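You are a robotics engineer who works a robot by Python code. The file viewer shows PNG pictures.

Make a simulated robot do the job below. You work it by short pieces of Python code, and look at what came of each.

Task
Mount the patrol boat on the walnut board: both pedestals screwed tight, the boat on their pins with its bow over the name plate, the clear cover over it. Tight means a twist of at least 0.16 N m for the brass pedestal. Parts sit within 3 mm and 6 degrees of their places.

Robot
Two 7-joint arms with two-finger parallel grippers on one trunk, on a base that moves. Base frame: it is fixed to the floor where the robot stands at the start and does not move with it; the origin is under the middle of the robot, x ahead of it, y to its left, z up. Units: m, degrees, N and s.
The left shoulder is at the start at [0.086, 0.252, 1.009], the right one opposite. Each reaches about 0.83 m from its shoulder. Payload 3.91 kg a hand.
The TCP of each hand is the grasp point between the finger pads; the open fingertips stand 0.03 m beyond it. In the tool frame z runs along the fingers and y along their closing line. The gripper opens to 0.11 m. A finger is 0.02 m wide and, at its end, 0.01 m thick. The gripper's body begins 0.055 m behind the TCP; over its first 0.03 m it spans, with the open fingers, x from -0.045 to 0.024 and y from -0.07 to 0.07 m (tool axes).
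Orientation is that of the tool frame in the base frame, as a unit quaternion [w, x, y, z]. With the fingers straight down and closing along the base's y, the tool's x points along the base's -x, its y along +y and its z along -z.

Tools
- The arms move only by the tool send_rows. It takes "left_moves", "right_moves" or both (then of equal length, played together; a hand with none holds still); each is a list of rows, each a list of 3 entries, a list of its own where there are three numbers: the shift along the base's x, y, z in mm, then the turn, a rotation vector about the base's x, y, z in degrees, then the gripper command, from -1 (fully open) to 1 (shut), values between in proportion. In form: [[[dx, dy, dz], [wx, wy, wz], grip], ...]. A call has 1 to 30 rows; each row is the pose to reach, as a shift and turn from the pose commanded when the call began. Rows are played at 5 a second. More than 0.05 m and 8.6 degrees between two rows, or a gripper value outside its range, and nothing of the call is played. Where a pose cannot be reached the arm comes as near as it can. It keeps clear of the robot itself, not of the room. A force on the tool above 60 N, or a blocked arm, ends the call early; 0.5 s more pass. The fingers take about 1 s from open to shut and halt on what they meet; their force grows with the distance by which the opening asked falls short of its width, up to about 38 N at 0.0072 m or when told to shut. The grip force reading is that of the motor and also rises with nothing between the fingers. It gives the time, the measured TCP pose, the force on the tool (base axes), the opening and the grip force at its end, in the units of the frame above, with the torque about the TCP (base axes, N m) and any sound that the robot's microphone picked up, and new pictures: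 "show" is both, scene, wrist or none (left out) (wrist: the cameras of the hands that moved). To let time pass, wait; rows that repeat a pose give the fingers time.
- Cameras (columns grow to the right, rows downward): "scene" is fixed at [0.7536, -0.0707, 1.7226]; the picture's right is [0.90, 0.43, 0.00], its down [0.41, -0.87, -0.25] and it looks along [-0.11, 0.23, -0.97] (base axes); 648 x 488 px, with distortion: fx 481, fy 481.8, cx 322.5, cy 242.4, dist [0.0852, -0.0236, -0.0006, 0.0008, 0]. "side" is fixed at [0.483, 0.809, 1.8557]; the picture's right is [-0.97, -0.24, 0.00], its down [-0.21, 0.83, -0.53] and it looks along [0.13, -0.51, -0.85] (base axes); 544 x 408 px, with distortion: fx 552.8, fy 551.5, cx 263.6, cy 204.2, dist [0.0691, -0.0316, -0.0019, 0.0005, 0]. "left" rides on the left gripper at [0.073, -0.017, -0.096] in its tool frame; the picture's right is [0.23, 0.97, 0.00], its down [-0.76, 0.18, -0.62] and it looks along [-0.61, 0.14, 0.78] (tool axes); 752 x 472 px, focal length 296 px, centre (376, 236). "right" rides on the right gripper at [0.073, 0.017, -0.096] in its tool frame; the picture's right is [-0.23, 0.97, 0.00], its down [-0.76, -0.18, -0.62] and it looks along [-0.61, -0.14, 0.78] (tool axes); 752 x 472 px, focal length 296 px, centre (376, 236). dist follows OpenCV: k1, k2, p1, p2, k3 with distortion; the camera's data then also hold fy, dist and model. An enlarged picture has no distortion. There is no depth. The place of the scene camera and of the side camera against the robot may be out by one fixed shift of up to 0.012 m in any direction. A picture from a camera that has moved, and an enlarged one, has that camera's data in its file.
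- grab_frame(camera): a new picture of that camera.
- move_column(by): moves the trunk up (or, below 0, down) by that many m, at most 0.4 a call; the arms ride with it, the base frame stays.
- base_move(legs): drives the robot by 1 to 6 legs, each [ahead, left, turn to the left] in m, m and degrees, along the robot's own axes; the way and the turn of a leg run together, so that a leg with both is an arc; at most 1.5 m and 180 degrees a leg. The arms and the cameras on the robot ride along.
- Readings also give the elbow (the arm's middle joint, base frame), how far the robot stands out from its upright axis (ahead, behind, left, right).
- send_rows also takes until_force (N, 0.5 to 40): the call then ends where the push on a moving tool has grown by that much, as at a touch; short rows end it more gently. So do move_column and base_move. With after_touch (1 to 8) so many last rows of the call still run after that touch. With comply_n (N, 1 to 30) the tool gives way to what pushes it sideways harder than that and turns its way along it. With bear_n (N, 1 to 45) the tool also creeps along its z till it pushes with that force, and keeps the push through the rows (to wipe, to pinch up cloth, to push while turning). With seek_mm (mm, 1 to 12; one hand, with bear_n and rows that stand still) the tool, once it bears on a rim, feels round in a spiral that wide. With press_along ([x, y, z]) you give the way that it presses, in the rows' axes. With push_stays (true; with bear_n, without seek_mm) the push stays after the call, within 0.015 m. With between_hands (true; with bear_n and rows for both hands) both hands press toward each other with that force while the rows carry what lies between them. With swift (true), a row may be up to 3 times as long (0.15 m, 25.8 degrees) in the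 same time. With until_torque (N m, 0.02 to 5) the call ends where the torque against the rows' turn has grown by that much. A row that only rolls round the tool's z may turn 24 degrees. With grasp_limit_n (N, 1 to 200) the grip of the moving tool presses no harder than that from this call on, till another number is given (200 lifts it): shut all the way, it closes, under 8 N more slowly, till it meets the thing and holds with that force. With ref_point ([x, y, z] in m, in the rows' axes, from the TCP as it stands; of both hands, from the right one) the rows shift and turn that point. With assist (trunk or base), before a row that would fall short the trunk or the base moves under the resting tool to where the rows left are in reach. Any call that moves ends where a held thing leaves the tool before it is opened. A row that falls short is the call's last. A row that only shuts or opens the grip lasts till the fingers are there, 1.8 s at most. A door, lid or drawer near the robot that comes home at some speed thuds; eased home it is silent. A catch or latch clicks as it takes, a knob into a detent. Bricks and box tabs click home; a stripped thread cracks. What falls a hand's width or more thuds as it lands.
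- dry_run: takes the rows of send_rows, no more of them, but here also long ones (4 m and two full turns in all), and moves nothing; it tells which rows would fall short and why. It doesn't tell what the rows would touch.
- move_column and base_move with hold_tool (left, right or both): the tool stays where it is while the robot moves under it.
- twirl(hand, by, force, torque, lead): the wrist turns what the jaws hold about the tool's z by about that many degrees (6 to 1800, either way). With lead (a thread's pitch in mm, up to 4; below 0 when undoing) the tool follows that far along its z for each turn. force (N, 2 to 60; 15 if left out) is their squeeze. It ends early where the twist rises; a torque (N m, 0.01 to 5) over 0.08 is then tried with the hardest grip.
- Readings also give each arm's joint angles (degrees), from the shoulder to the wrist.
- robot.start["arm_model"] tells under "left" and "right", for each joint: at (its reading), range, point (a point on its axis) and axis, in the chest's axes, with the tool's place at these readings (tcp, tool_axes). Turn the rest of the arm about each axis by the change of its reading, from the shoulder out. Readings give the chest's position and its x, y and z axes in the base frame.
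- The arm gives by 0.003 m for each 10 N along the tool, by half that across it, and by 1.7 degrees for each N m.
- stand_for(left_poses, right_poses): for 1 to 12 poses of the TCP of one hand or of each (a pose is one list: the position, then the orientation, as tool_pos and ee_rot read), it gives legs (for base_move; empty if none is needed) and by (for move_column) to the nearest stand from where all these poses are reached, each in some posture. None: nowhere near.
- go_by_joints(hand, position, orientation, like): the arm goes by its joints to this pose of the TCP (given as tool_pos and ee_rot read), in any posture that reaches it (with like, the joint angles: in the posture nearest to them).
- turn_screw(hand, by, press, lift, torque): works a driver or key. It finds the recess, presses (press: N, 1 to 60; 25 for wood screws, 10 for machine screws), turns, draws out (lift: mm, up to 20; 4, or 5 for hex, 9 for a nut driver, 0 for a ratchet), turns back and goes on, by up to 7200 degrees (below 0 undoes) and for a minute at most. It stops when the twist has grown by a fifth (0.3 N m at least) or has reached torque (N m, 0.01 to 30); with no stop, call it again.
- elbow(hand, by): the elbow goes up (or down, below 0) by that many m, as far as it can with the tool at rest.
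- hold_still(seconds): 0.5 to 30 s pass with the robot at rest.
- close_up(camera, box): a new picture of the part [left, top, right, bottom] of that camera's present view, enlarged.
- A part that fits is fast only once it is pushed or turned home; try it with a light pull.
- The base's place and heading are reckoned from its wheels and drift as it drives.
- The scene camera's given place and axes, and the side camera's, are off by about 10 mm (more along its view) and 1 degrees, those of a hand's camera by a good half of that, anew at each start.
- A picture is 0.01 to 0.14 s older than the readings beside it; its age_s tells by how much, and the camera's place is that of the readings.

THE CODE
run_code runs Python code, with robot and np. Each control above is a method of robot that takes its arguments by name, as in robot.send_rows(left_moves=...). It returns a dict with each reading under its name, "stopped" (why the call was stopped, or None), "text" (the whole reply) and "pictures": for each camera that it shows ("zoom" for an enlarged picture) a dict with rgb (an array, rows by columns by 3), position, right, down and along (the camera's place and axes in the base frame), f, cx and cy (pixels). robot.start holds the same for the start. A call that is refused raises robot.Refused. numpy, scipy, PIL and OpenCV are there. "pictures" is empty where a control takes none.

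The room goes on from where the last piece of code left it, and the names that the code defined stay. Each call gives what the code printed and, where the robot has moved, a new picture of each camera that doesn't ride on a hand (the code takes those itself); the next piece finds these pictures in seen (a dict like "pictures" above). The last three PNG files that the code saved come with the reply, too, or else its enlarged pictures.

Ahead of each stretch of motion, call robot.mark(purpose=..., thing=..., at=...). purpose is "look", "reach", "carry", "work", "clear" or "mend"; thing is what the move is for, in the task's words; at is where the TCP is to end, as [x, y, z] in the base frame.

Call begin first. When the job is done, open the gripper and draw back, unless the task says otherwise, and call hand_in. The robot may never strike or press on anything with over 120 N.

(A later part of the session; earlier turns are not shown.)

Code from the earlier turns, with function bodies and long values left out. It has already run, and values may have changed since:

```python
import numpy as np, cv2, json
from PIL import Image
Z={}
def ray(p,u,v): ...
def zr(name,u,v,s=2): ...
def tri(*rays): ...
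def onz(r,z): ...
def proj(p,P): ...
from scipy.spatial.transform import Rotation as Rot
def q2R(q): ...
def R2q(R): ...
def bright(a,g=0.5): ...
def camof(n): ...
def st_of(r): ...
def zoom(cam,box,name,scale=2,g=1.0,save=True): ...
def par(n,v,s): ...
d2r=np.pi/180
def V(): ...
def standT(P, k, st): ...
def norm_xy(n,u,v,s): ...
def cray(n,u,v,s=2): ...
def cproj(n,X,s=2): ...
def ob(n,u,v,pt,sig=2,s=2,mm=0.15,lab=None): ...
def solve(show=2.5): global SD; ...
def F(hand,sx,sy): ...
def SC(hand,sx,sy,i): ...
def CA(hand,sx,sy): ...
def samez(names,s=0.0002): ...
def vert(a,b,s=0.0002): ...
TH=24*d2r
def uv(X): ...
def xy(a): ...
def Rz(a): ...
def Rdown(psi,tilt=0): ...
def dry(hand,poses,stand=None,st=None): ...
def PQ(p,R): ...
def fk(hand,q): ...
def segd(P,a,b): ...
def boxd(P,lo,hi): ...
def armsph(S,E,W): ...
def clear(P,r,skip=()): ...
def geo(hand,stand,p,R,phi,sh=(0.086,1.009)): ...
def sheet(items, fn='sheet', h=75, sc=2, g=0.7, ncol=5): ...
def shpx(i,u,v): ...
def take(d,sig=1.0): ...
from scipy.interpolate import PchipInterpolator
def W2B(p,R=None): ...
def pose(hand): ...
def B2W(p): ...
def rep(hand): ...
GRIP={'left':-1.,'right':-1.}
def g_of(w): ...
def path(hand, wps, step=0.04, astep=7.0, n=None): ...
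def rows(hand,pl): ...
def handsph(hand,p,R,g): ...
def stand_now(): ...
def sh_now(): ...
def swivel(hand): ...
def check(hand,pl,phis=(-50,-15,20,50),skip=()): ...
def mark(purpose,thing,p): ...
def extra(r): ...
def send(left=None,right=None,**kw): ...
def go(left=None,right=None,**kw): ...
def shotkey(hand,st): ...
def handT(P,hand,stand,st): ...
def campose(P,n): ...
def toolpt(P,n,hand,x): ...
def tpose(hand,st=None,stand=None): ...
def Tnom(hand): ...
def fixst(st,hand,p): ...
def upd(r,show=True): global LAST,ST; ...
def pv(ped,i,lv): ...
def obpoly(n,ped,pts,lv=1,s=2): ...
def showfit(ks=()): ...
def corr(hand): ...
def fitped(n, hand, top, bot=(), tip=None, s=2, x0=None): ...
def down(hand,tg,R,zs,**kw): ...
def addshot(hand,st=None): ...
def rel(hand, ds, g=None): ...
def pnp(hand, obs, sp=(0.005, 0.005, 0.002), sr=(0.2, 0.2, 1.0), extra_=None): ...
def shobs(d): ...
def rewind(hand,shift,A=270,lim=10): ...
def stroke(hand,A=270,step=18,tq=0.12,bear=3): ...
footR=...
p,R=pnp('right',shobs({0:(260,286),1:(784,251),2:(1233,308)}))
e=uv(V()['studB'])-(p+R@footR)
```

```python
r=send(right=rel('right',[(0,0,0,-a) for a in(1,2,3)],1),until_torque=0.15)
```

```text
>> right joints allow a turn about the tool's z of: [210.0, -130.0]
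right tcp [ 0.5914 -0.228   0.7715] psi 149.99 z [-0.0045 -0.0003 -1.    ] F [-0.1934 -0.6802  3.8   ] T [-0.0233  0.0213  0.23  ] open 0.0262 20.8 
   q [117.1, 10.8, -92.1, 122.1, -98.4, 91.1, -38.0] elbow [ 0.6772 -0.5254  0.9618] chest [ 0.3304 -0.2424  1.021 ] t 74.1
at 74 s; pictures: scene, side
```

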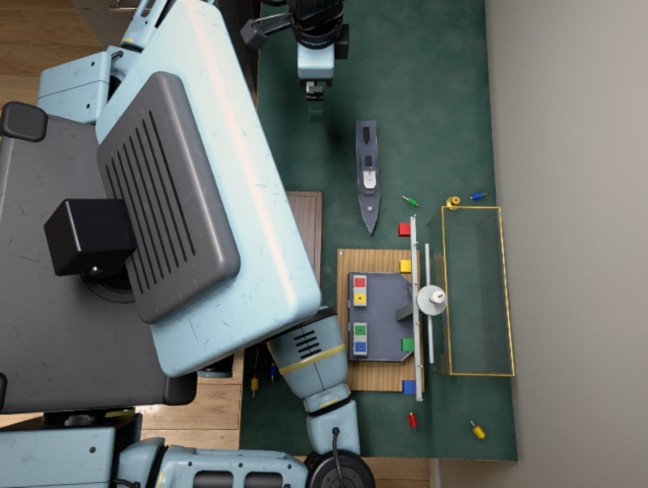

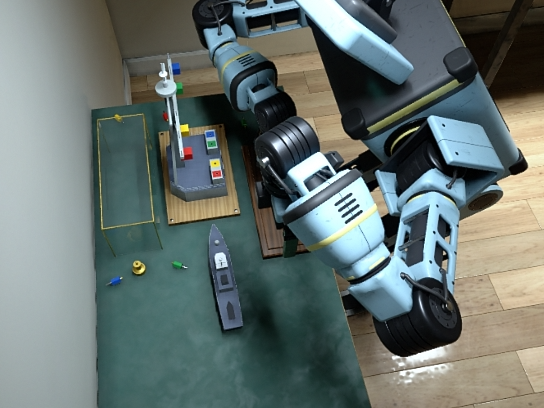

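```python
zoom('scene',[280,180,350,232],'s_bc2',save=False)
print('board pic diff',np.abs(cv2.GaussianBlur(Z['s_bc2']['rgb'],(5,5),0).astype(int)-cv2.GaussianBlur(Z['s_bc0']['rgb'],(5,5),0))[:,300:].max())
p1=uv(V()['ped1disc']);a1=((V()['ped1a']-TH)/d2r)[0];print(p1,a1,uv(V()['c1']),uv(V()['c2']))
RL=Rdown(90+a1-15)
pre=p1+RL[:,0]*0.02;pre[2]=0.795
plL=path('left',[((0.80,0.03,0.93),Rdown(125),g_of(.07)),((0.91,0.0,0.84),Rdown(92),g_of(.04)),(pre,RL,None)],n=18)
pR,RR=pose('right');g=GRIP['right'];GRIP['right']=g_of(.045)
plR=[(pR,RR,g_of(.045))]+path('right',[(pR+[0,0,.03],RR,None),(pR+[0,-.012,.065],Rdown(155),g_of(.07)),((0.58,-0.35,0.865),Rdown(200,-10),g_of(.1)),((0.565,-0.46,0.87),Rdown(235,-20),-1)],n=17);GRIP['right']=g
check('left',plL,phis=(-30,0,25));check('right',plR,phis=(-30,0))
```

```text
board pic diff 3
[ 0.9326 -0.0295  0.7531] 10.018841483911507 [ 0.8785 -0.075   0.8466] [ 0.9848 -0.0746  0.8466]
[0.6471 0.071  1.0372] (0.195, 'yard') [(0.246, 'table'), (0.289, 'yard'), (0.289, 'yard')]
[0.6577 0.0682 1.0307] (0.189, 'yard') [(0.241, 'table'), (0.279, 'yard'), (0.279, 'yard')]
[0.6738 0.0639 1.0203] (0.179, 'yard') [(0.233, 'table'), (0.263, 'yard'), (0.263, 'yard')]
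[0.6904 0.0595 1.0092] (0.17, 'yard') [(0.225, 'table'), (0.247, 'yard'), (0.247, 'yard')]
[0.7075 0.0549 0.9976] (0.161, 'yard') [(0.217, 'table'), (0.23, 'yard'), (0.23, 'yard')]
[0.7249 0.0502 0.9853] (0.152, 'yard') [(0.209, 'table'), (0.214, 'yard'), (0.214, 'yard')]
[0.7427 0.0455 0.9725] (0.143, 'boat') [(0.198, 'yard'), (0.198, 'yard'), (0.198, 'yard')]
[0.7608 0.0406 0.9593] (0.128, 'boat') [(0.182, 'yard'), (0.182, 'yard'), (0.182, 'yard')]
[0.7792 0.0356 0.9456] (0.115, 'boat') [(0.167, 'yard'), (0.167, 'yard'), (0.167, 'yard')]
[0.7979 0.0306 0.9316] (0.101, 'boat') [(0.154, 'yard'), (0.154, 'yard'), (0.154, 'yard')]
[0.8175 0.0254 0.9174] (0.088, 'boat') [(0.142, 'yard'), (0.142, 'yard'), (0.142, 'yard')]
[0.8384 0.0201 0.9031] (0.082, 'boat') [(0.132, 'yard'), (0.132, 'yard'), (0.132, 'yard')]
[0.8598 0.0146 0.8877] (0.083, 'boat') [(0.112, 'wall'), (0.112, 'wall'), (0.112, 'wall')]
[0.8808 0.0089 0.8707] (0.072, 'cover') [(0.091, 'wall'), (0.091, 'wall'), (0.091, 'wall')]
[0.9006 0.0031 0.8511] (0.059, 'wall') [(0.071, 'wall'), (0.071, 'wall'), (0.071, 'wall')]
[ 0.9184 -0.0031  0.8272] (0.042, 'wall') [(0.054, 'wall'), (0.054, 'wall'), (0.054, 'wall')]
[ 0.9291 -0.0074  0.8061] (0.031, 'wall') [(0.043, 'wall'), (0.043, 'wall'), (0.043, 'wall')]
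[ 0.9343 -0.0096  0.795 ] (0.023, 'cover') [(0.038, 'wall'), (0.038, 'wall'), (0.038, 'wall')]
every row is in reach
[ 0.5914 -0.228   0.7715] (0.022, 'table') [(0.073, 'table'), (0.078, 'boxes')]
[ 0.5914 -0.228   0.7836] (0.035, 'table') [(0.08, 'table'), (0.077, 'boxes')]
[ 0.5914 -0.2285  0.8077] (0.059, 'table') [(0.092, 'table'), (0.078, 'boxes')]
[ 0.5914 -0.2417  0.8376] (0.088, 'bridge') [(0.09, 'boxes'), (0.084, 'boxes')]
[ 0.591  -0.2549  0.8452] (0.093, 'bridge') [(0.09, 'boxes'), (0.089, 'boxes')]
[ 0.59   -0.2687  0.851 ] (0.1, 'bridge') [(0.092, 'boxes'), (0.093, 'boxes')]
[ 0.5885 -0.2832  0.8555] (0.104, 'table') [(0.094, 'boxes'), (0.099, 'boxes')]
[ 0.5866 -0.2983  0.8589] (0.106, 'table') [(0.098, 'boxes'), (0.107, 'boxes')]
[ 0.5846 -0.3139  0.8614] (0.107, 'table') [(0.106, 'boxes'), (0.116, 'boxes')]
[ 0.5825 -0.3301  0.8632] (0.107, 'table') [(0.114, 'boxes'), (0.125, 'boxes')]
[ 0.5804 -0.3466  0.8647] (0.107, 'table') [(0.123, 'boxes'), (0.136, 'boxes')]
[ 0.5783 -0.3637  0.8661] (0.108, 'table') [(0.135, 'boxes'), (0.15, 'boxes')]
[ 0.5761 -0.3816  0.8673] (0.108, 'table') [(0.15, 'boxes'), (0.153, 'boxes')]
[ 0.5735 -0.4003  0.8684] (0.108, 'table') [(0.16, 'boxes'), (0.16, 'boxes')]
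[ 0.5708 -0.4196  0.8692] (0.109, 'table') [(0.169, 'boxes'), (0.169, 'boxes')]
[ 0.568  -0.4395  0.8698] (0.11, 'table') [(0.181, 'boxes'), (0.181, 'boxes')]
[ 0.566  -0.4531  0.87  ] (0.11, 'table') [(0.19, 'boxes'), (0.19, 'boxes')]
[ 0.565 -0.46   0.87 ] (0.11, 'table') [(0.195, 'boxes'), (0.195, 'boxes')]
right hand would fall short: row 12, 13, 14, 15, 16, 17, 18 (row 12: joint 4 at its end (1 is at the shoulder); short by 0.009 m and 3.0 degrees; the last pose is in reach with the trunk moved by -0.15 m; with assist the robot looks for a place from which the rows are in reach)
at 74 s; pictures: scene, side, 249_zoom.png
```

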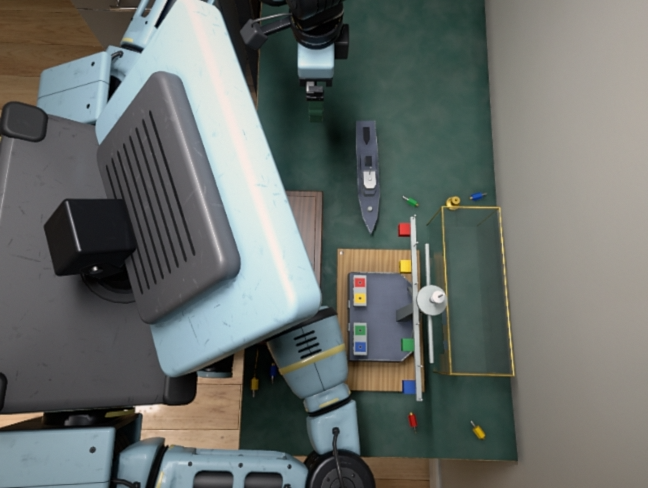

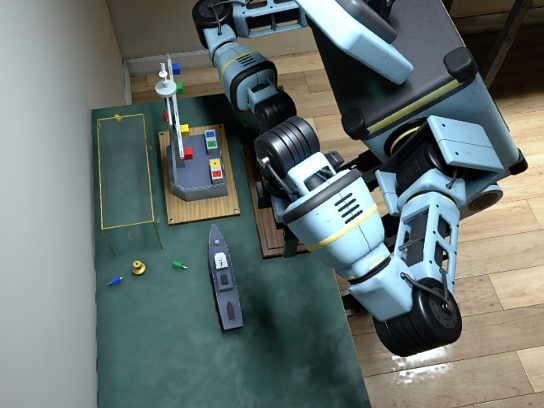

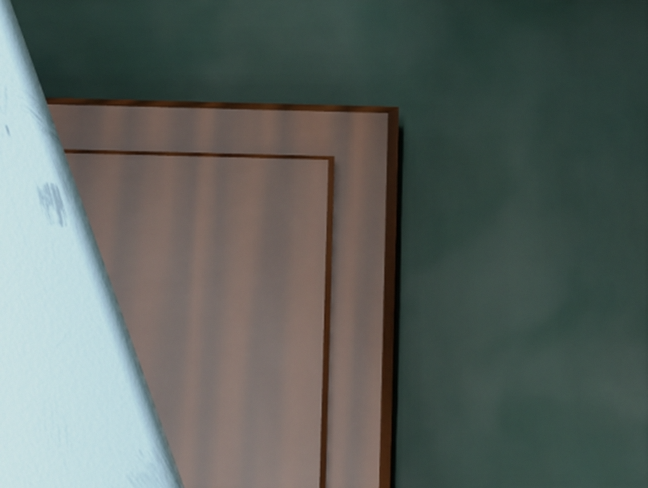

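```python
GRIP['right']=g_of(.045)
plR=[(pR,RR,g_of(.045))]+path('right',[(pR+[0,0,.03],RR,None),(pR+[0.002,-.012,.065],Rdown(155),g_of(.07)),((0.615,-0.36,0.865),Rdown(190,-10),g_of(.1)),((0.625,-0.50,0.87),Rdown(222,-22),-1)],n=17);GRIP['right']=g
rl,rr=rows('left',plL),rows('right',plR);rr[0][0]=[0,0,0];rr[0][1]=[0,0,0]
dr=robot.dry_run(left_moves=rl,right_moves=rr)['text'];print(dr)
if dr.startswith('every'):
    mark('clear','brass pedestal',plR[-1][0])
    send(right=rr[:1],grasp_limit_n=200)
    mark('reach','second brass pedestal',(p1[0],p1[1]+.005,0.75))
    send(left=rl,right=rr[1:]+rr[-1:]);print(swivel('left'),swivel('right'))
    zoom('left',None,'l2',g=0.7);zoom('left',[280,110,470,240],'l2_ped',g=0.7)
    sheet([('left',k) for k in('c1b','c2b','sc2','ped1tip')],h=120,ncol=4)
```

```text
every row is in reach
>> left_mean force: [-0.17, -0.06, -0.19]
>> right_mean force: [0.26, -0.07, -0.4]
>> right joints allow a turn about the tool's z of: [210.0, -130.0]
right tcp [ 0.5915 -0.228   0.7715] psi 150.00 z [-0.0044 -0.0001 -1.    ] F [0.2134 0.2334 0.2   ] T [-0.0274  0.0122  0.02  ] open 0.0452 0.1 
   q [117.1, 10.8, -92.1, 122.1, -98.4, 91.1, -38.0] elbow [ 0.6772 -0.5254  0.9618] chest [ 0.3305 -0.2424  1.021 ] t 75.0
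>> left joints allow a turn about the tool's z of: [100.0, -230.0]
>> right joints allow a turn about the tool's z of: [330.0, -10.0]
left tcp [ 0.9314 -0.0112  0.7933] psi 84.85 z [-0.0023 -0.0019 -1.    ] F [-0.1927  0.3047 -0.5   ] T [-0.066  -0.0253 -0.02  ] open 0.041 0.1 
   q [122.2, 25.4, -88.5, 58.1, 87.8, -88.8, -63.1] elbow [0.6552 0.1284 0.9939] chest [ 0.3306 -0.2423  1.0209] t 79.0
right tcp [ 0.6244 -0.5003  0.8672] psi 218.85 z [ 0.0057  0.375  -0.927 ] F [ 0.3654 -0.1627  0.5   ] T [-0.0203 -0.0457 -0.05  ] open 0.1086 0.1 
   q [108.5, 79.5, -64.1, 138.0, -73.9, 79.5, -162.4] elbow [ 0.4404 -0.8149  0.9961] chest [ 0.3306 -0.2423  1.0209] t 79.0
(np.float64(-0.830399223855852), (0.04, 'wall')) (np.float64(-6.809911636382637), (0.179, 'yard'))
at 79 s; pictures: scene, side, l2.png, l2_ped.png, sheet.png
```

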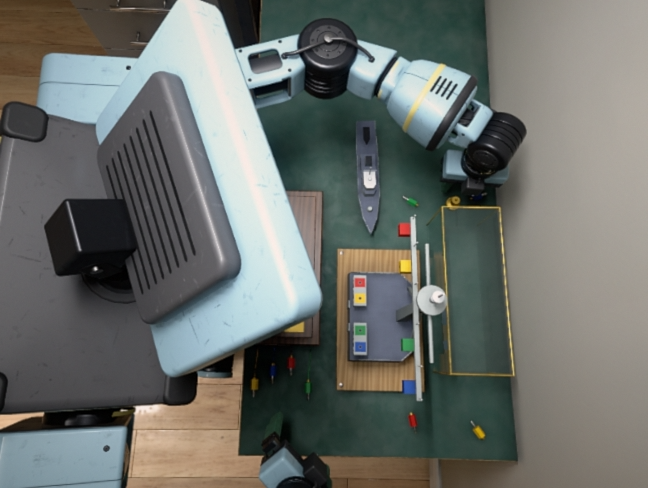

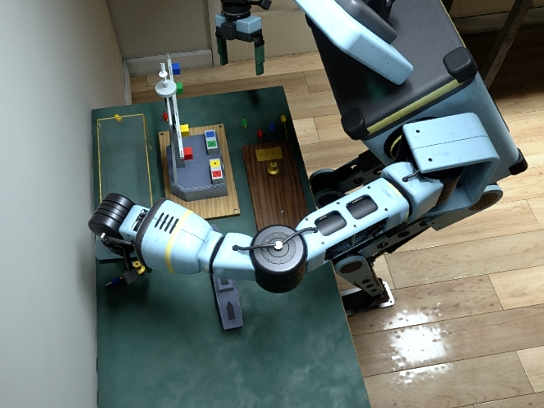

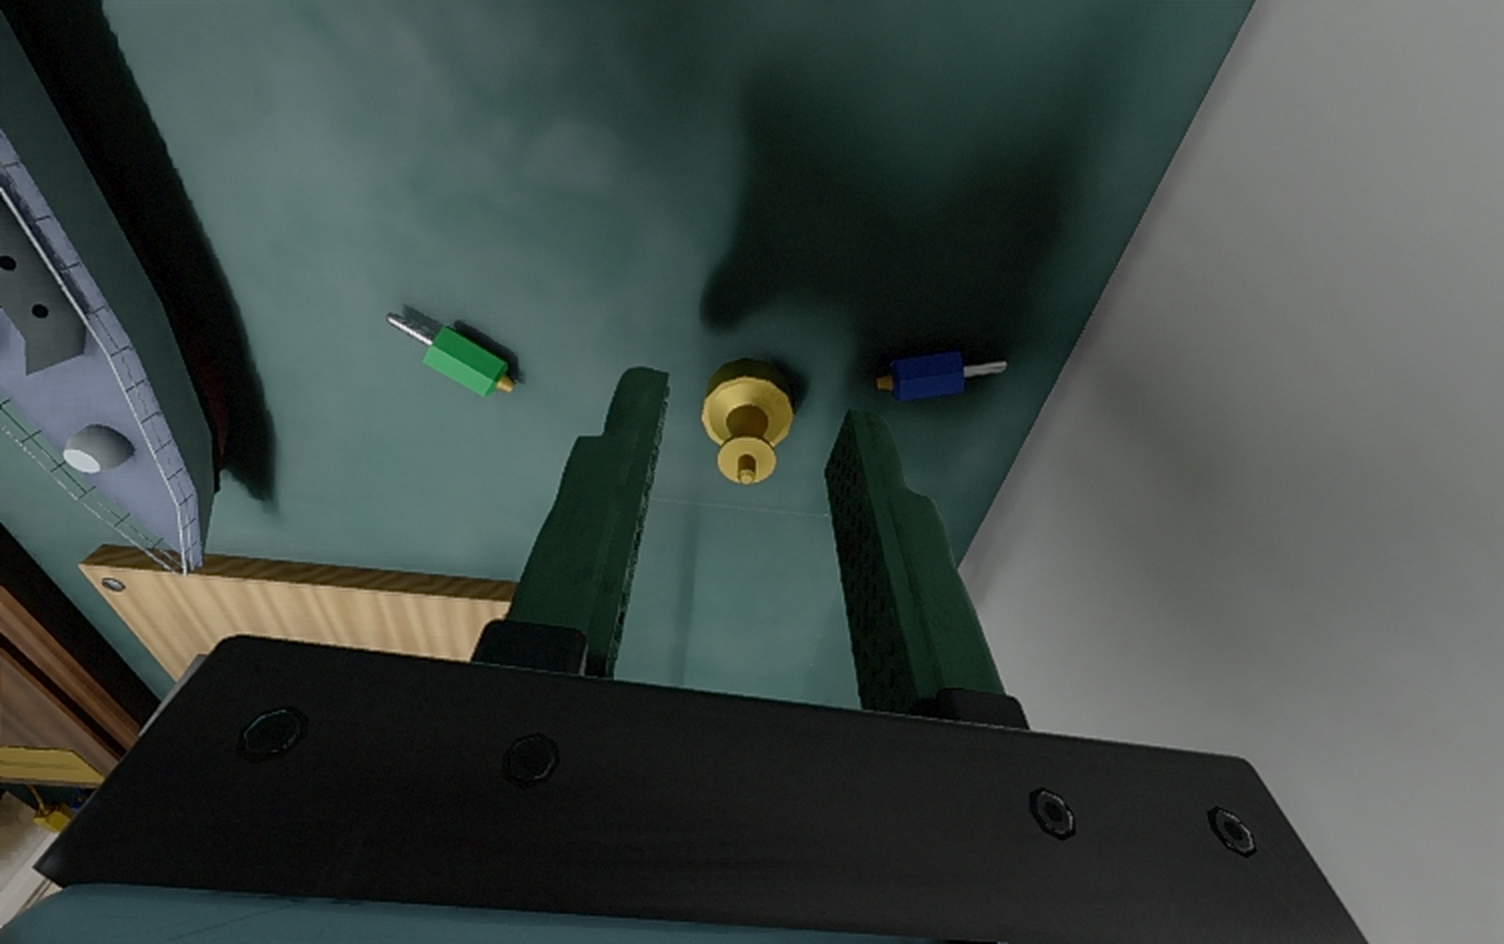

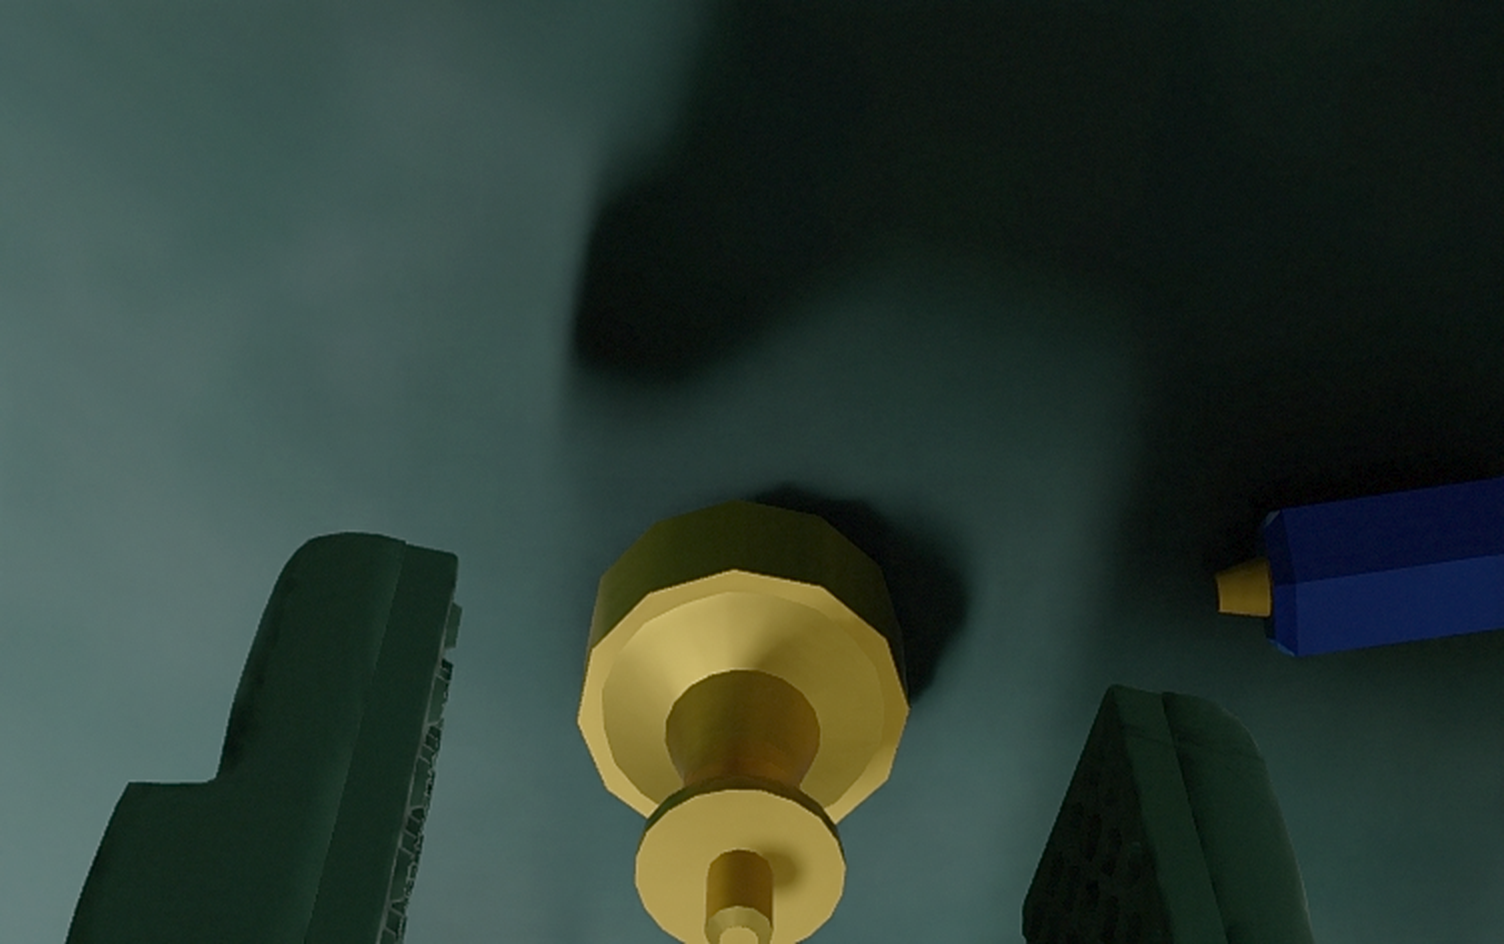

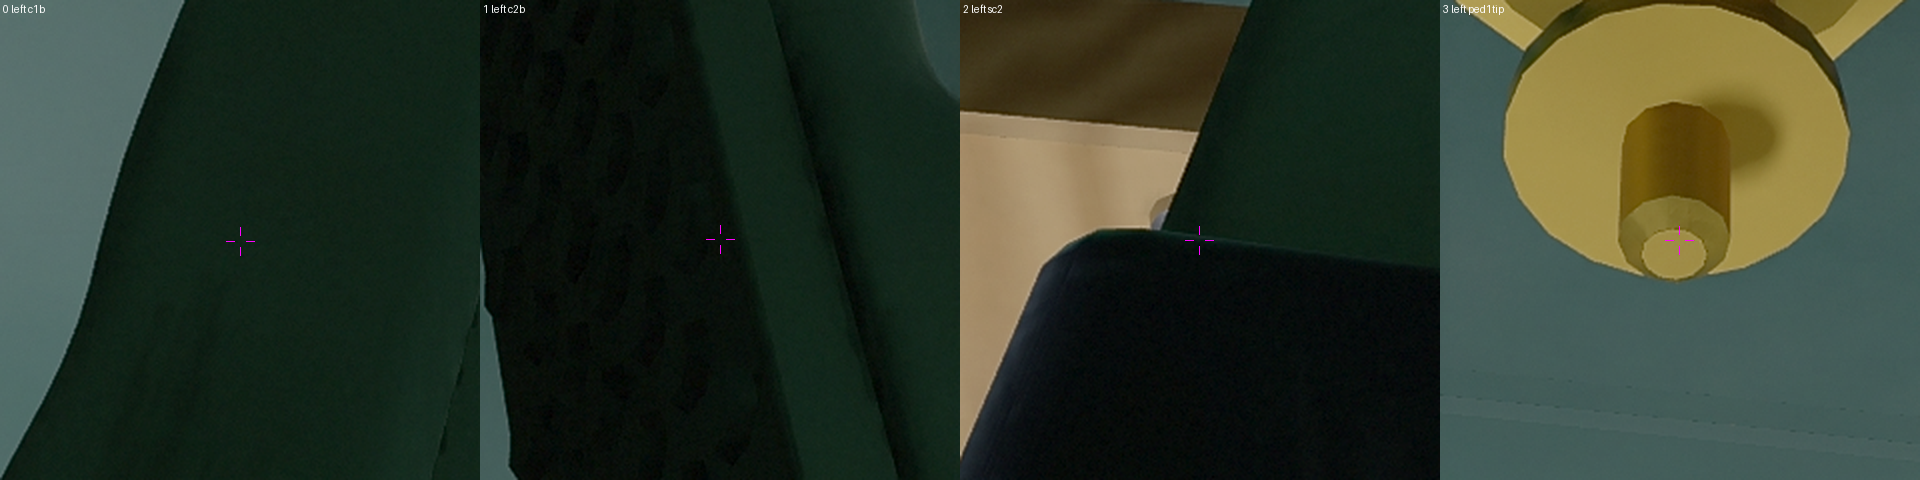

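```python
take({3:(1674,253)});k=addshot('left')
obpoly('l2_ped','ped1',[(734,570),(821,586),(886,640),(910,710),(888,780),(607,787),(578,721),(591,650),(649,592)])
obpoly('l2_ped','ped1',[(737,500),(819,517),(880,568),(657,523),(601,578)],2)
ob('l2_ped',458,555,F('left',1,-1),lab='fing');ob('l2_ped',1110,685,F('left',1,1),lab='fing');ob('l2_ped',1021,909,F('left',-1,1),lab='fing')
ob('l2',113,584,'sc1');ob('l2',82,461,'gun')
solve(2);print(V()[k],SD[k],V()['cam_left'],V()['fing'])
p,R=tpose('left');print(p,(uv(V()['ped1disc'])-p)@R,((V()['ped1a']-TH)/d2r),uv(V()['ped1disc']),uv(V()['c1']),uv(V()['c2']))
print('wall',uv(onz(cray('l2',1254,0),.719)),uv(onz(cray('l2',960,565),.719)))
zoom('scene',[420,130,530,215],'s_l2',g=0.6);zoom('right',None,'r20',g=0.7)
```

```text
rms 0.3799081640938124 cost 49.59676089997234
[-0.0003  0.0008  0.0009 -0.0016  0.0021  0.0013] [0.0006 0.0007 0.0005 0.0024 0.0024 0.0021] [ 0.0005 -0.0085  0.0021 -0.0008 -0.0031  0.0041] [0.0097 0.0008 0.0299]
[ 0.9313 -0.01    0.7942] [-0.0193  0.0029  0.041 ] [10.2156] [ 0.9323 -0.0296  0.7533] [ 0.8783 -0.075   0.8467] [ 0.9845 -0.0746  0.8468]
wall [1.0275 0.0841 0.719 ] [ 1.0277 -0.0965  0.719 ]
at 79 s; pictures: s_l2.png, r20.png
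```

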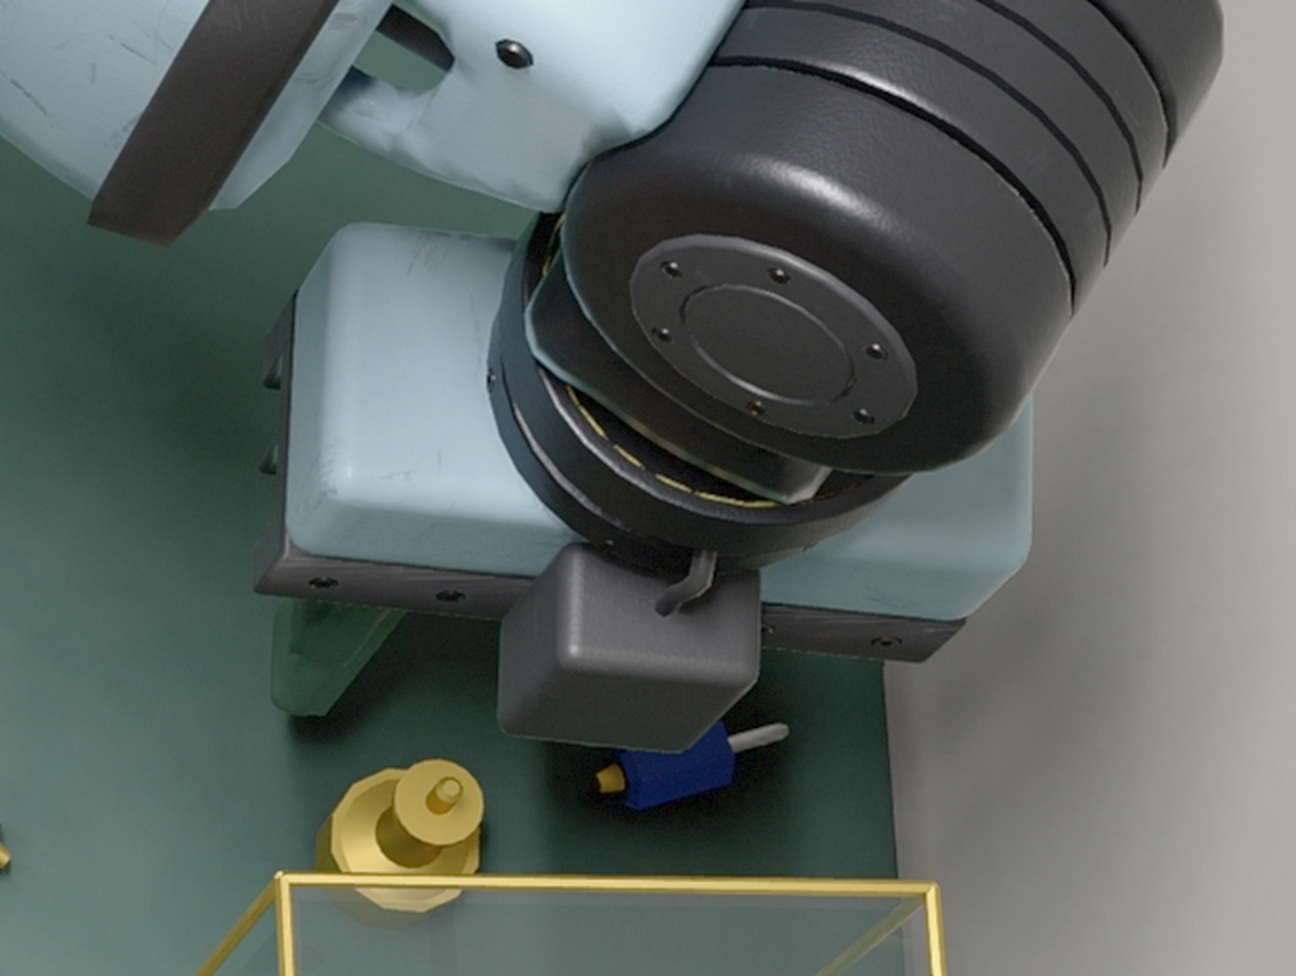

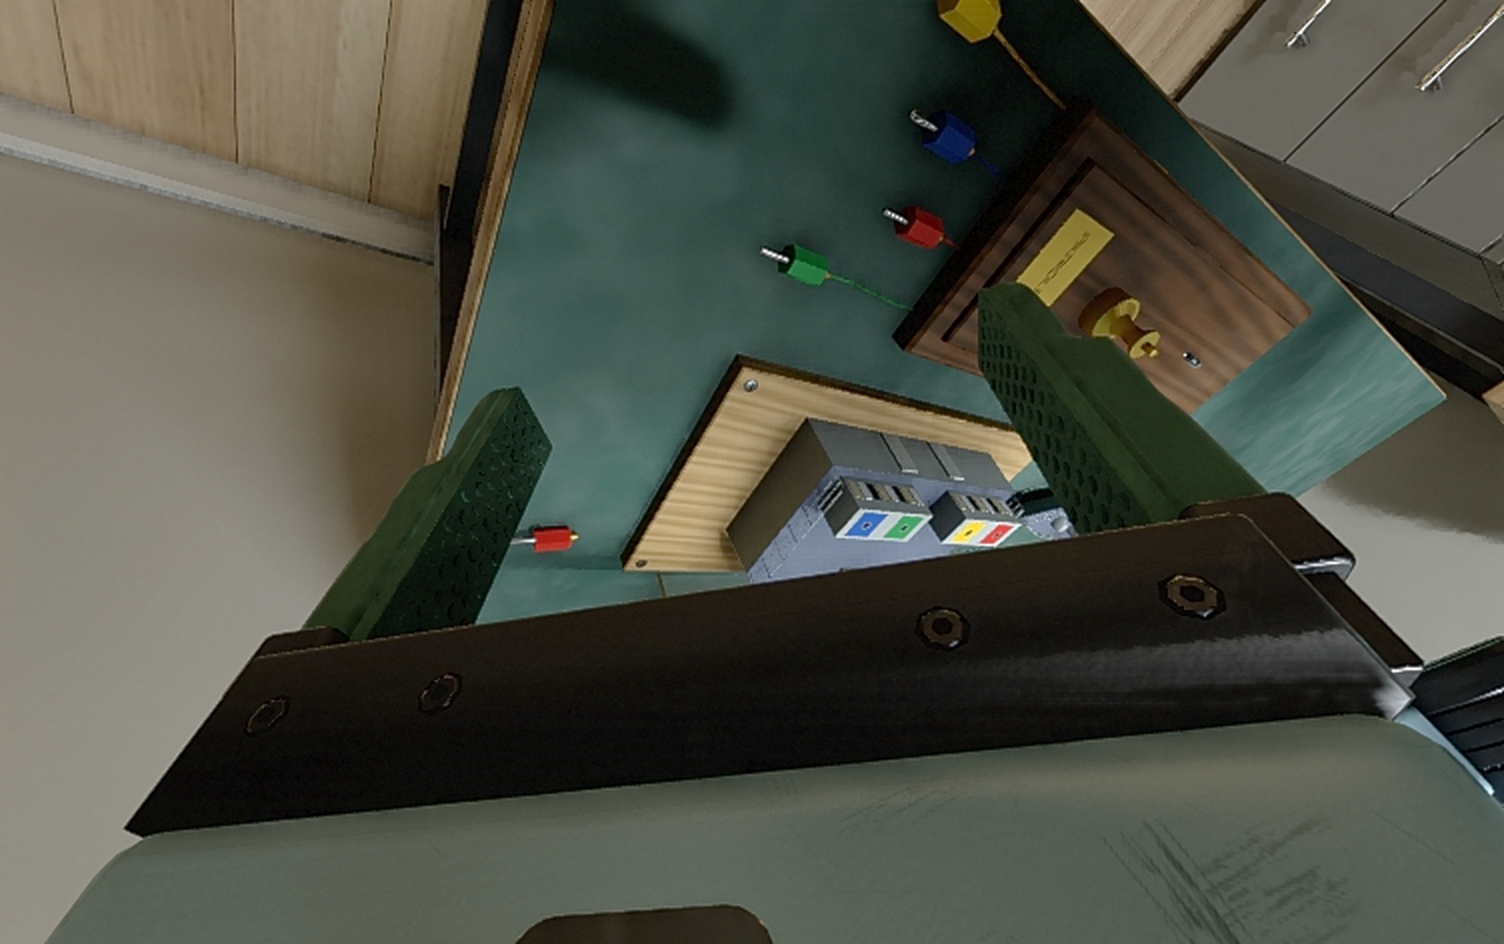

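```python
for (u,v),(sy,i) in zip([(322,582),(451,596),(885,642)],[(-1,1),(-1,2),(1,1)]): ob('s_l2',u,v,SC('left',-1,sy,i),mm=.2,lab='scr')
solve(2);print(V()[k],SD[k])
EST={'left':tpose('left'),'right':tpose('right')}
mpose=pose
def path(hand,wps,step=0.04,astep=7.0,n=None):
    p0,R0=EST[hand];K=[np.r_[p0,0,0,0,GRIP[hand]]]
    for p,R,g in wps:
        rv=K[-1][3:6] if R is None else Rot.from_matrix(R@R0.T).as_rotvec()/d2r
        K.append(np.r_[p,rv,K[-1][6] if g is None else g])
    K=np.array(K);d=np.diff(K,axis=0)
    s=np.r_[0,np.cumsum(np.maximum(np.maximum(np.linalg.norm(d[:,:3],axis=1)/step,np.linalg.norm(d[:,3:6],axis=1)/astep),1e-3))]
    f=PchipInterpolator(s,K)
    n=n or int(np.ceil(s[-1]+(2 if s[-1]>2 else 1)))
    w=np.minimum(1,np.minimum(np.arange(1,n+1),np.arange(n,0,-1))/3.);t=np.cumsum(w)/w.sum()*s[-1]
    return [(k[:3],Rot.from_rotvec(k[3:6]*d2r).as_matrix()@R0,float(np.clip(k[6],-1,1))) for k in f(t)]
def rows(hand,pl):
    p0,R0=W2B(*EST[hand]);o=[]
    for p,R,g in pl:
        q,Q=W2B(p,R);o.append([[round(float(a),3) for a in (q-p0)*1000],[round(float(a),4) for a in Rot.from_matrix(Q@R0.T).as_rotvec()/d2r],g])
    return o
def go(left=None,right=None,**kw):
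    r=send(left and rows('left',left),right and rows('right',right),**kw)
    for h,pl in(('left',left),('right',right)):
        if pl: EST[h]=mpose(h) if r['stopped'] else (np.array(pl[-1][0]),pl[-1][1])
    return r
p1=uv(V()['ped1disc']);RL=Rdown(85.3);print(EST['left'][0],p1)
tg=p1+RL[:,0]*0.005+[0,0,-0.0338+0.0311]
pl=path('left',[(tg+RL[:,0]*.011+[0,0,.02],RL,None),(tg+RL[:,0]*.005+[0,0,.003],None,None),(tg,None,None)],step=.012)
go(left=pl);print(tg)
zoom('left',[280,150,470,280],'l3_ped',g=0.7);zoom('scene',[420,150,530,235],'s_l3',g=0.6)
```

```text
rms 0.3785019965296382 cost 50.36853053941406
[-0.0003  0.0011  0.001  -0.0025  0.002   0.0014] [0.0006 0.0006 0.0005 0.0023 0.0019 0.002 ]
[ 0.9313 -0.0096  0.7943] [ 0.9323 -0.0295  0.7531]
>> left joints allow a turn about the tool's z of: [110.0, -230.0]
left tcp [ 0.9354 -0.0245  0.7519] psi 85.41 z [ 0.0082 -0.0027 -1.    ] F [-0.1834 -0.9035 -0.2   ] T [-0.0406  0.0071  0.02  ] open 0.041 0.1 
   q [119.4, 23.1, -91.2, 56.1, 87.4, -83.7, -62.0] elbow [0.6593 0.1155 0.9728] chest [ 0.3314 -0.242   1.0202] t 80.7
[ 0.9328 -0.0245  0.7504]
at 81 s; pictures: scene, side, l3_ped.png, s_l3.png
```

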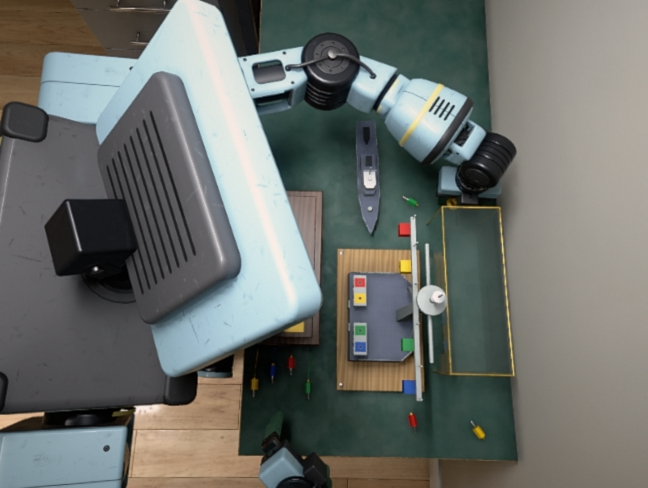

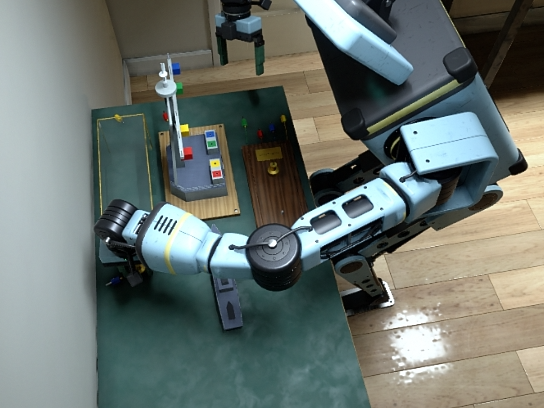

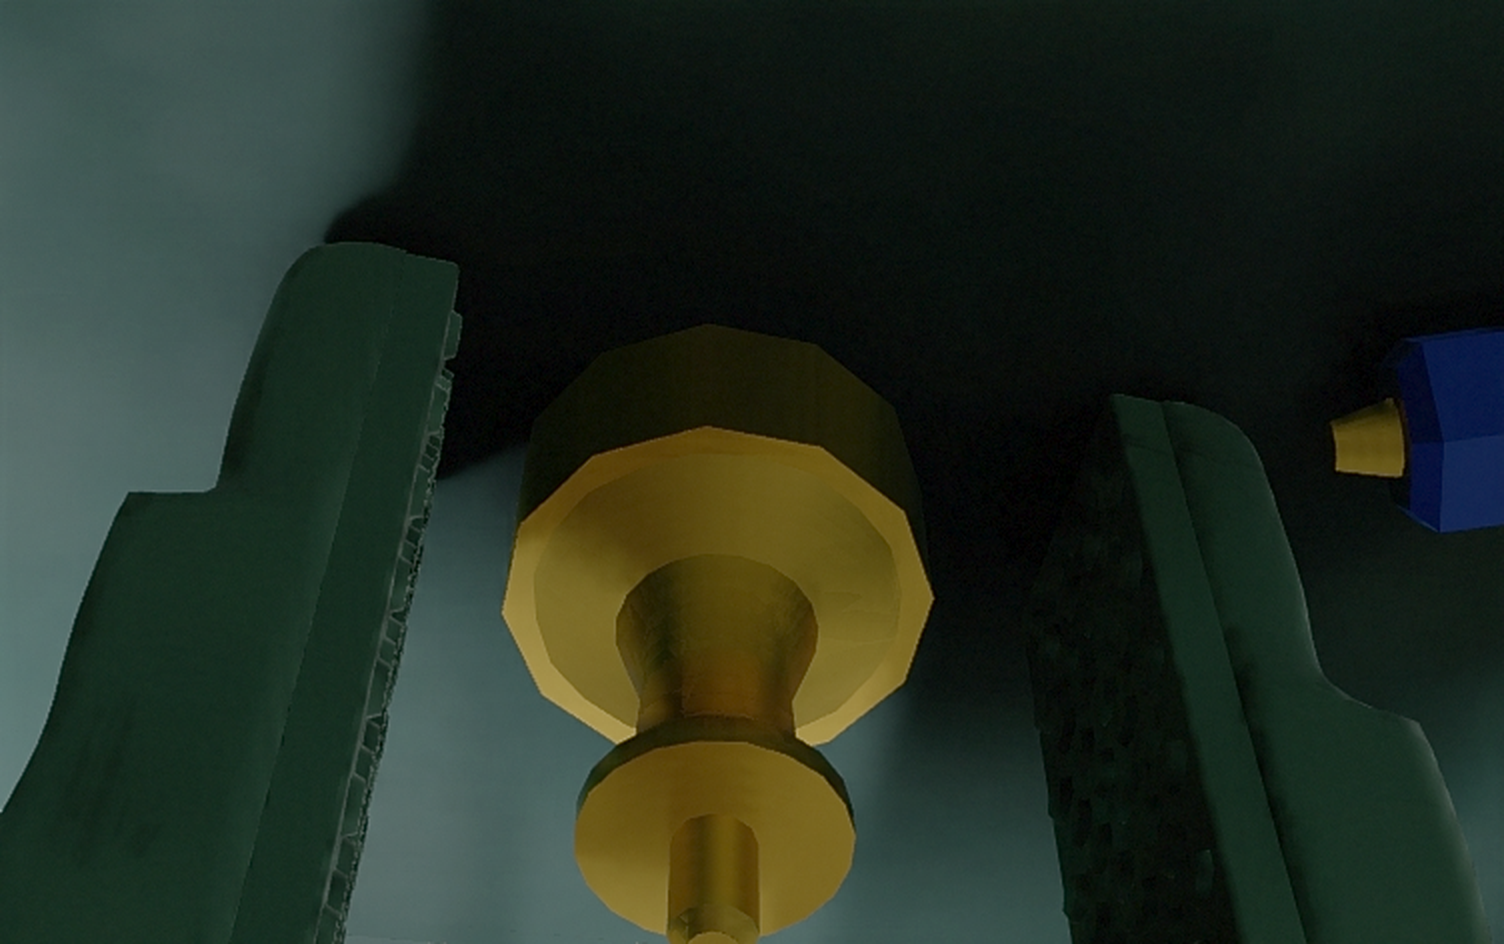

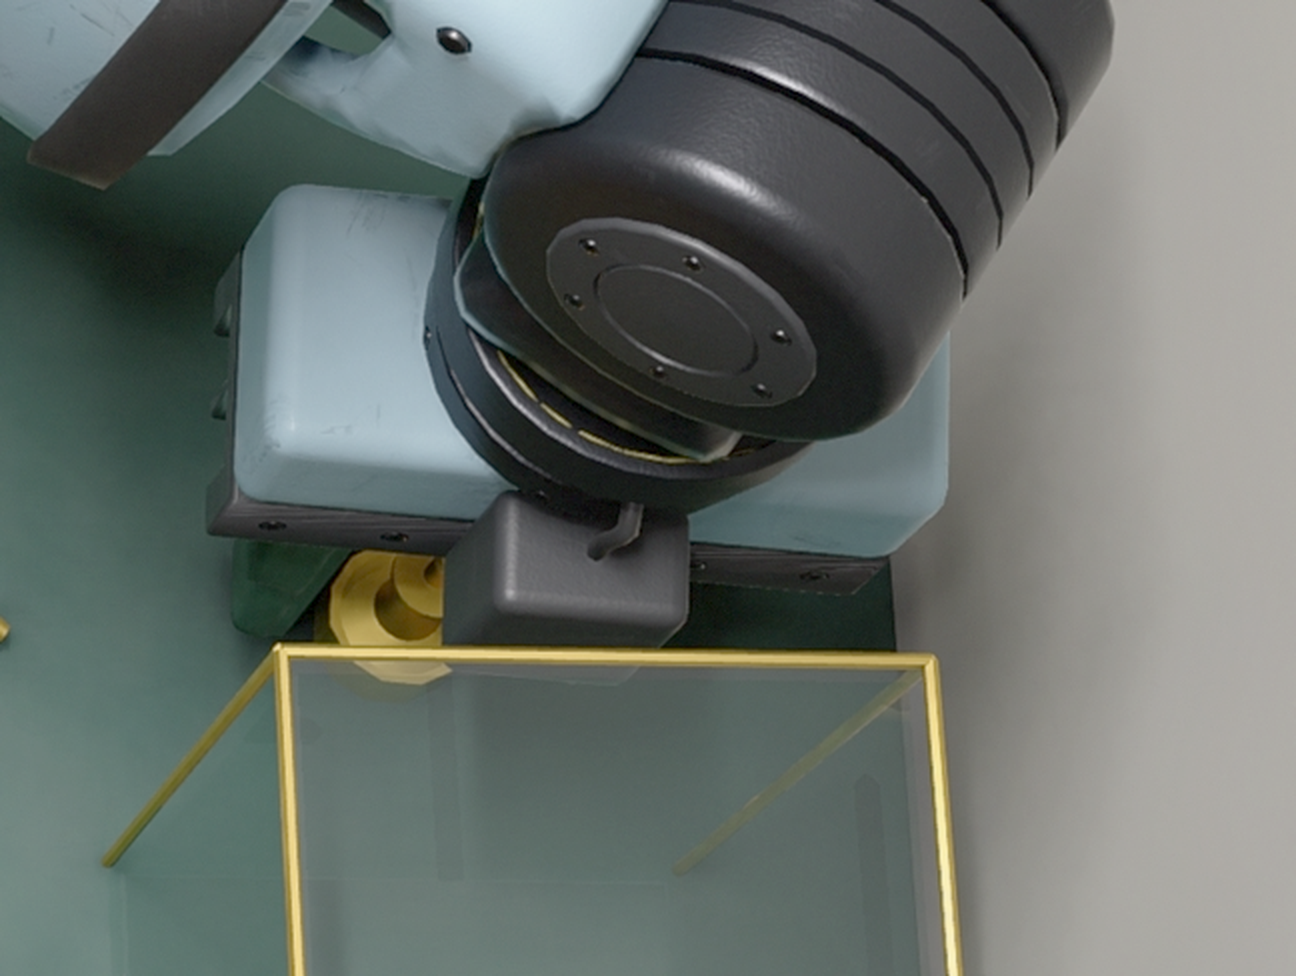

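```python
top=[(707,426),(821,447),(904,512),(934,599),(903,685),(542,694),(502,612),(519,526),(594,454)];bot=[(708,323),(816,345),(603,353)]
foot=fitped('l3_ped','left',top,bot,x0=[-.005,0,0])
k=addshot('left');obpoly('l3_ped','ped1',top);obpoly('l3_ped','ped1',bot,2)
for (u,v),(sy,i) in zip([(272,525),(394,537),(814,576)],[(-1,1),(-1,2),(1,1)]): ob('s_l3',u,v,SC('left',-1,sy,i),mm=.2,lab='scr')
solve(2);print(V()[k]);p,R=tpose('left');print(p,R[:,2],(uv(V()['ped1disc'])-p)@R)
```

```text
disc [-0.0062 -0.0012 -0.0012] axis [ 0.0015 -0.0062  1.    ] ang 15.118867330768577 foot [-0.0061 -0.0014  0.0324] rms px 0.413071048357343
rms 0.3781677426471129 cost 53.59351016930144
[-0.0013  0.0005  0.     -0.0007  0.0009 -0.0005]
[ 0.9341 -0.0235  0.7519] [ 0.0071 -0.003  -1.    ] [-0.0063 -0.0012 -0.0011]
at 81 s; pictures: none, as the robot has not moved
```

```python
EST['left']=(p,R)
tg=uv(V()['ped1disc'])+RL[:,0]*0.0048+[0,0,-0.0338+0.0312]
go(left=[(tg,RL,g_of(.036)),(tg,RL,1)],grasp_limit_n=20)
zoom('left',[280,160,470,290],'l4_ped',g=0.6)
```

```text
>> left joints allow a turn about the tool's z of: [110.0, -230.0]
left tcp [ 0.9309 -0.0262  0.7485] psi 85.34 z [-0.001   0.0057 -1.    ] F [-0.0307 -0.3147  0.5   ] T [0.0122 0.0274 0.03  ] open 0.0266 17.9 
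   q [119.3, 22.7, -91.3, 56.0, 87.2, -84.1, -61.8] elbow [0.6586 0.1122 0.9732] chest [ 0.3312 -0.242   1.0202] t 81.8
at 82 s; pictures: scene, side, l4_ped.png
```

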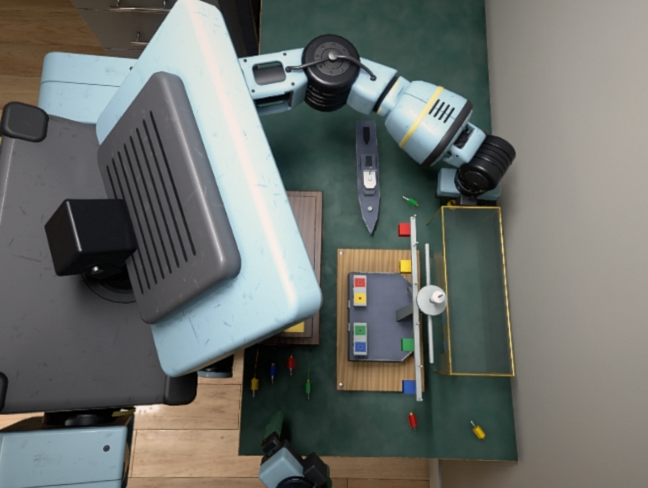

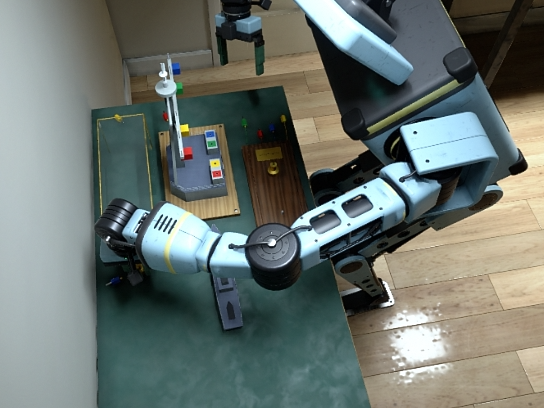

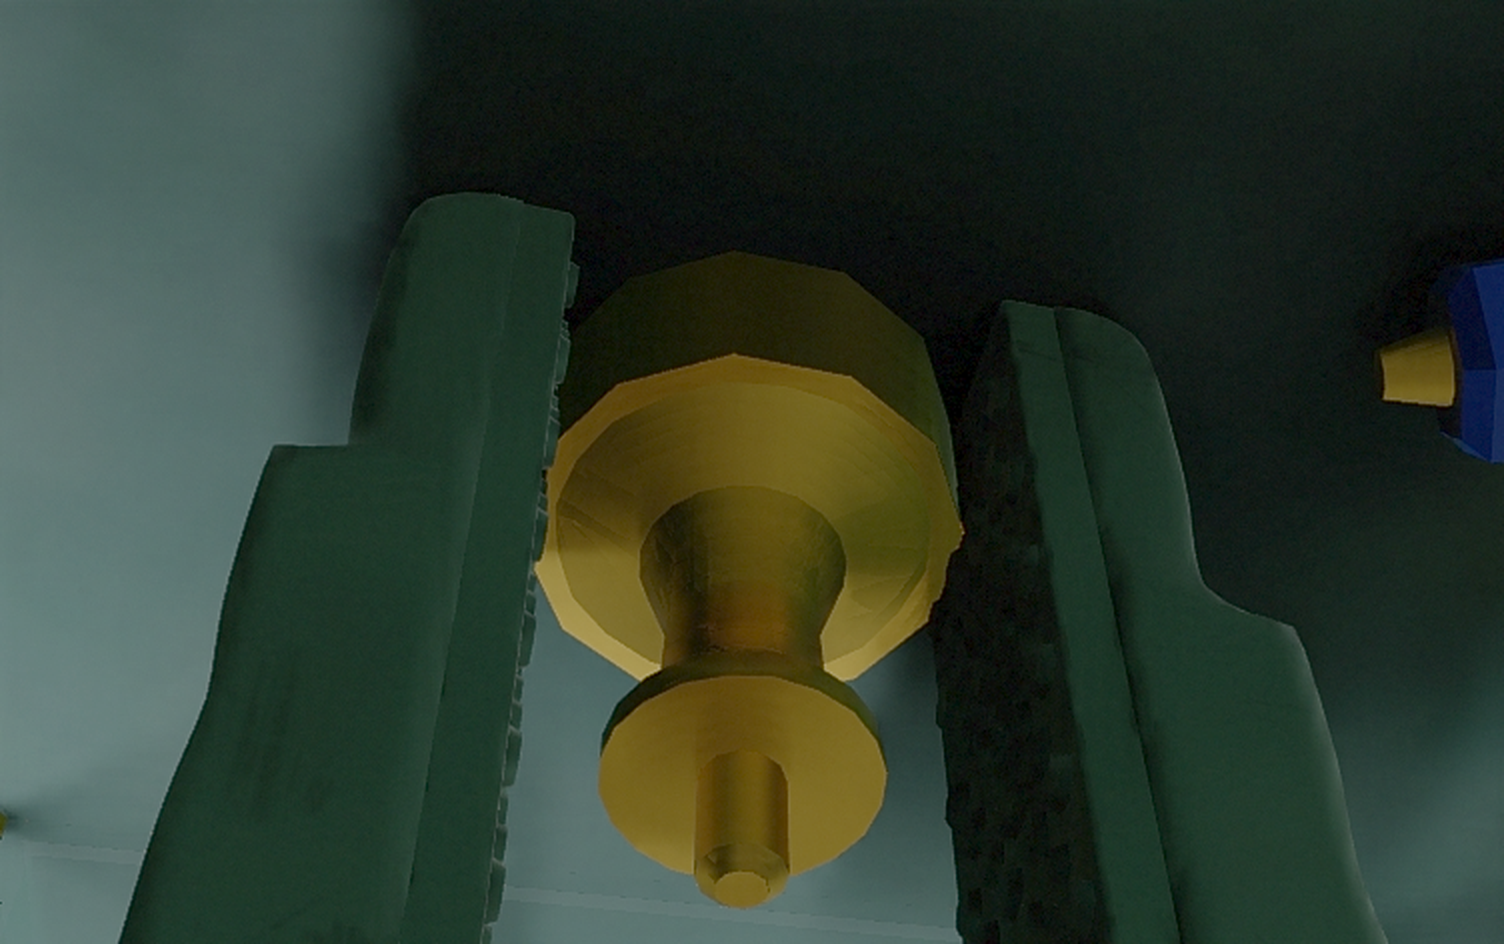

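```python
footL=fitped('l4_ped','left',[(734,353),(850,376),(934,443),(962,531),(618,384),(562,627)],[(735,251),(843,272),(923,336),(627,281)],(742,887),x0=[-.005,0,0])
p0=EST['left'][0];sA=uv(V()['studA']);RA=Rdown(218)
end=sA-RA@footL+[0.003,0.003,0.036]
pl=[(p0+[0,.0005,.0015],RL,1.),(p0+[0,.002,.005],RL,1.)]
EST0=EST['left'];EST['left']=pl[-1][:2]
pl+=path('left',[((0.925,-0.008,0.785),Rdown(95),None),((0.85,-0.008,0.835),Rdown(125),None),((0.745,-0.025,0.845),Rdown(162),None),((0.645,-0.072,0.836),Rdown(199),None),(end,RA,None)],astep=7.5)
EST['left']=EST0
print(len(pl),min(clear(*handsph('left',*a),skip=('table',)) for a in pl[4:]),min(geo('left',stand_now(),a[0],a[1],ph,sh_now())[1] for a in pl for ph in(-30,0,25)))
rl=rows('left',pl);dr=robot.dry_run(left_moves=rl)['text'];print(dr)
print(robot.dry_run(left_moves=rows('left',[pl[8],pl[14],pl[-1]]+[(np.r_[sA[:2],.775],Rdown(218-a),1) for a in(0,60,120,180,240,300)]))['text'])
```

```text
disc [-0.0046  0.0001 -0.0032] axis [ 0.0012 -0.0053  1.    ] ang 15.167110802418525 foot [-0.0046 -0.0001  0.0305] rms px 0.3174182516888459
22 (0.014, 'boat') (0.039, 'wall')
every row is in reach
every row is in reach
at 82 s; pictures: scene, side
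```

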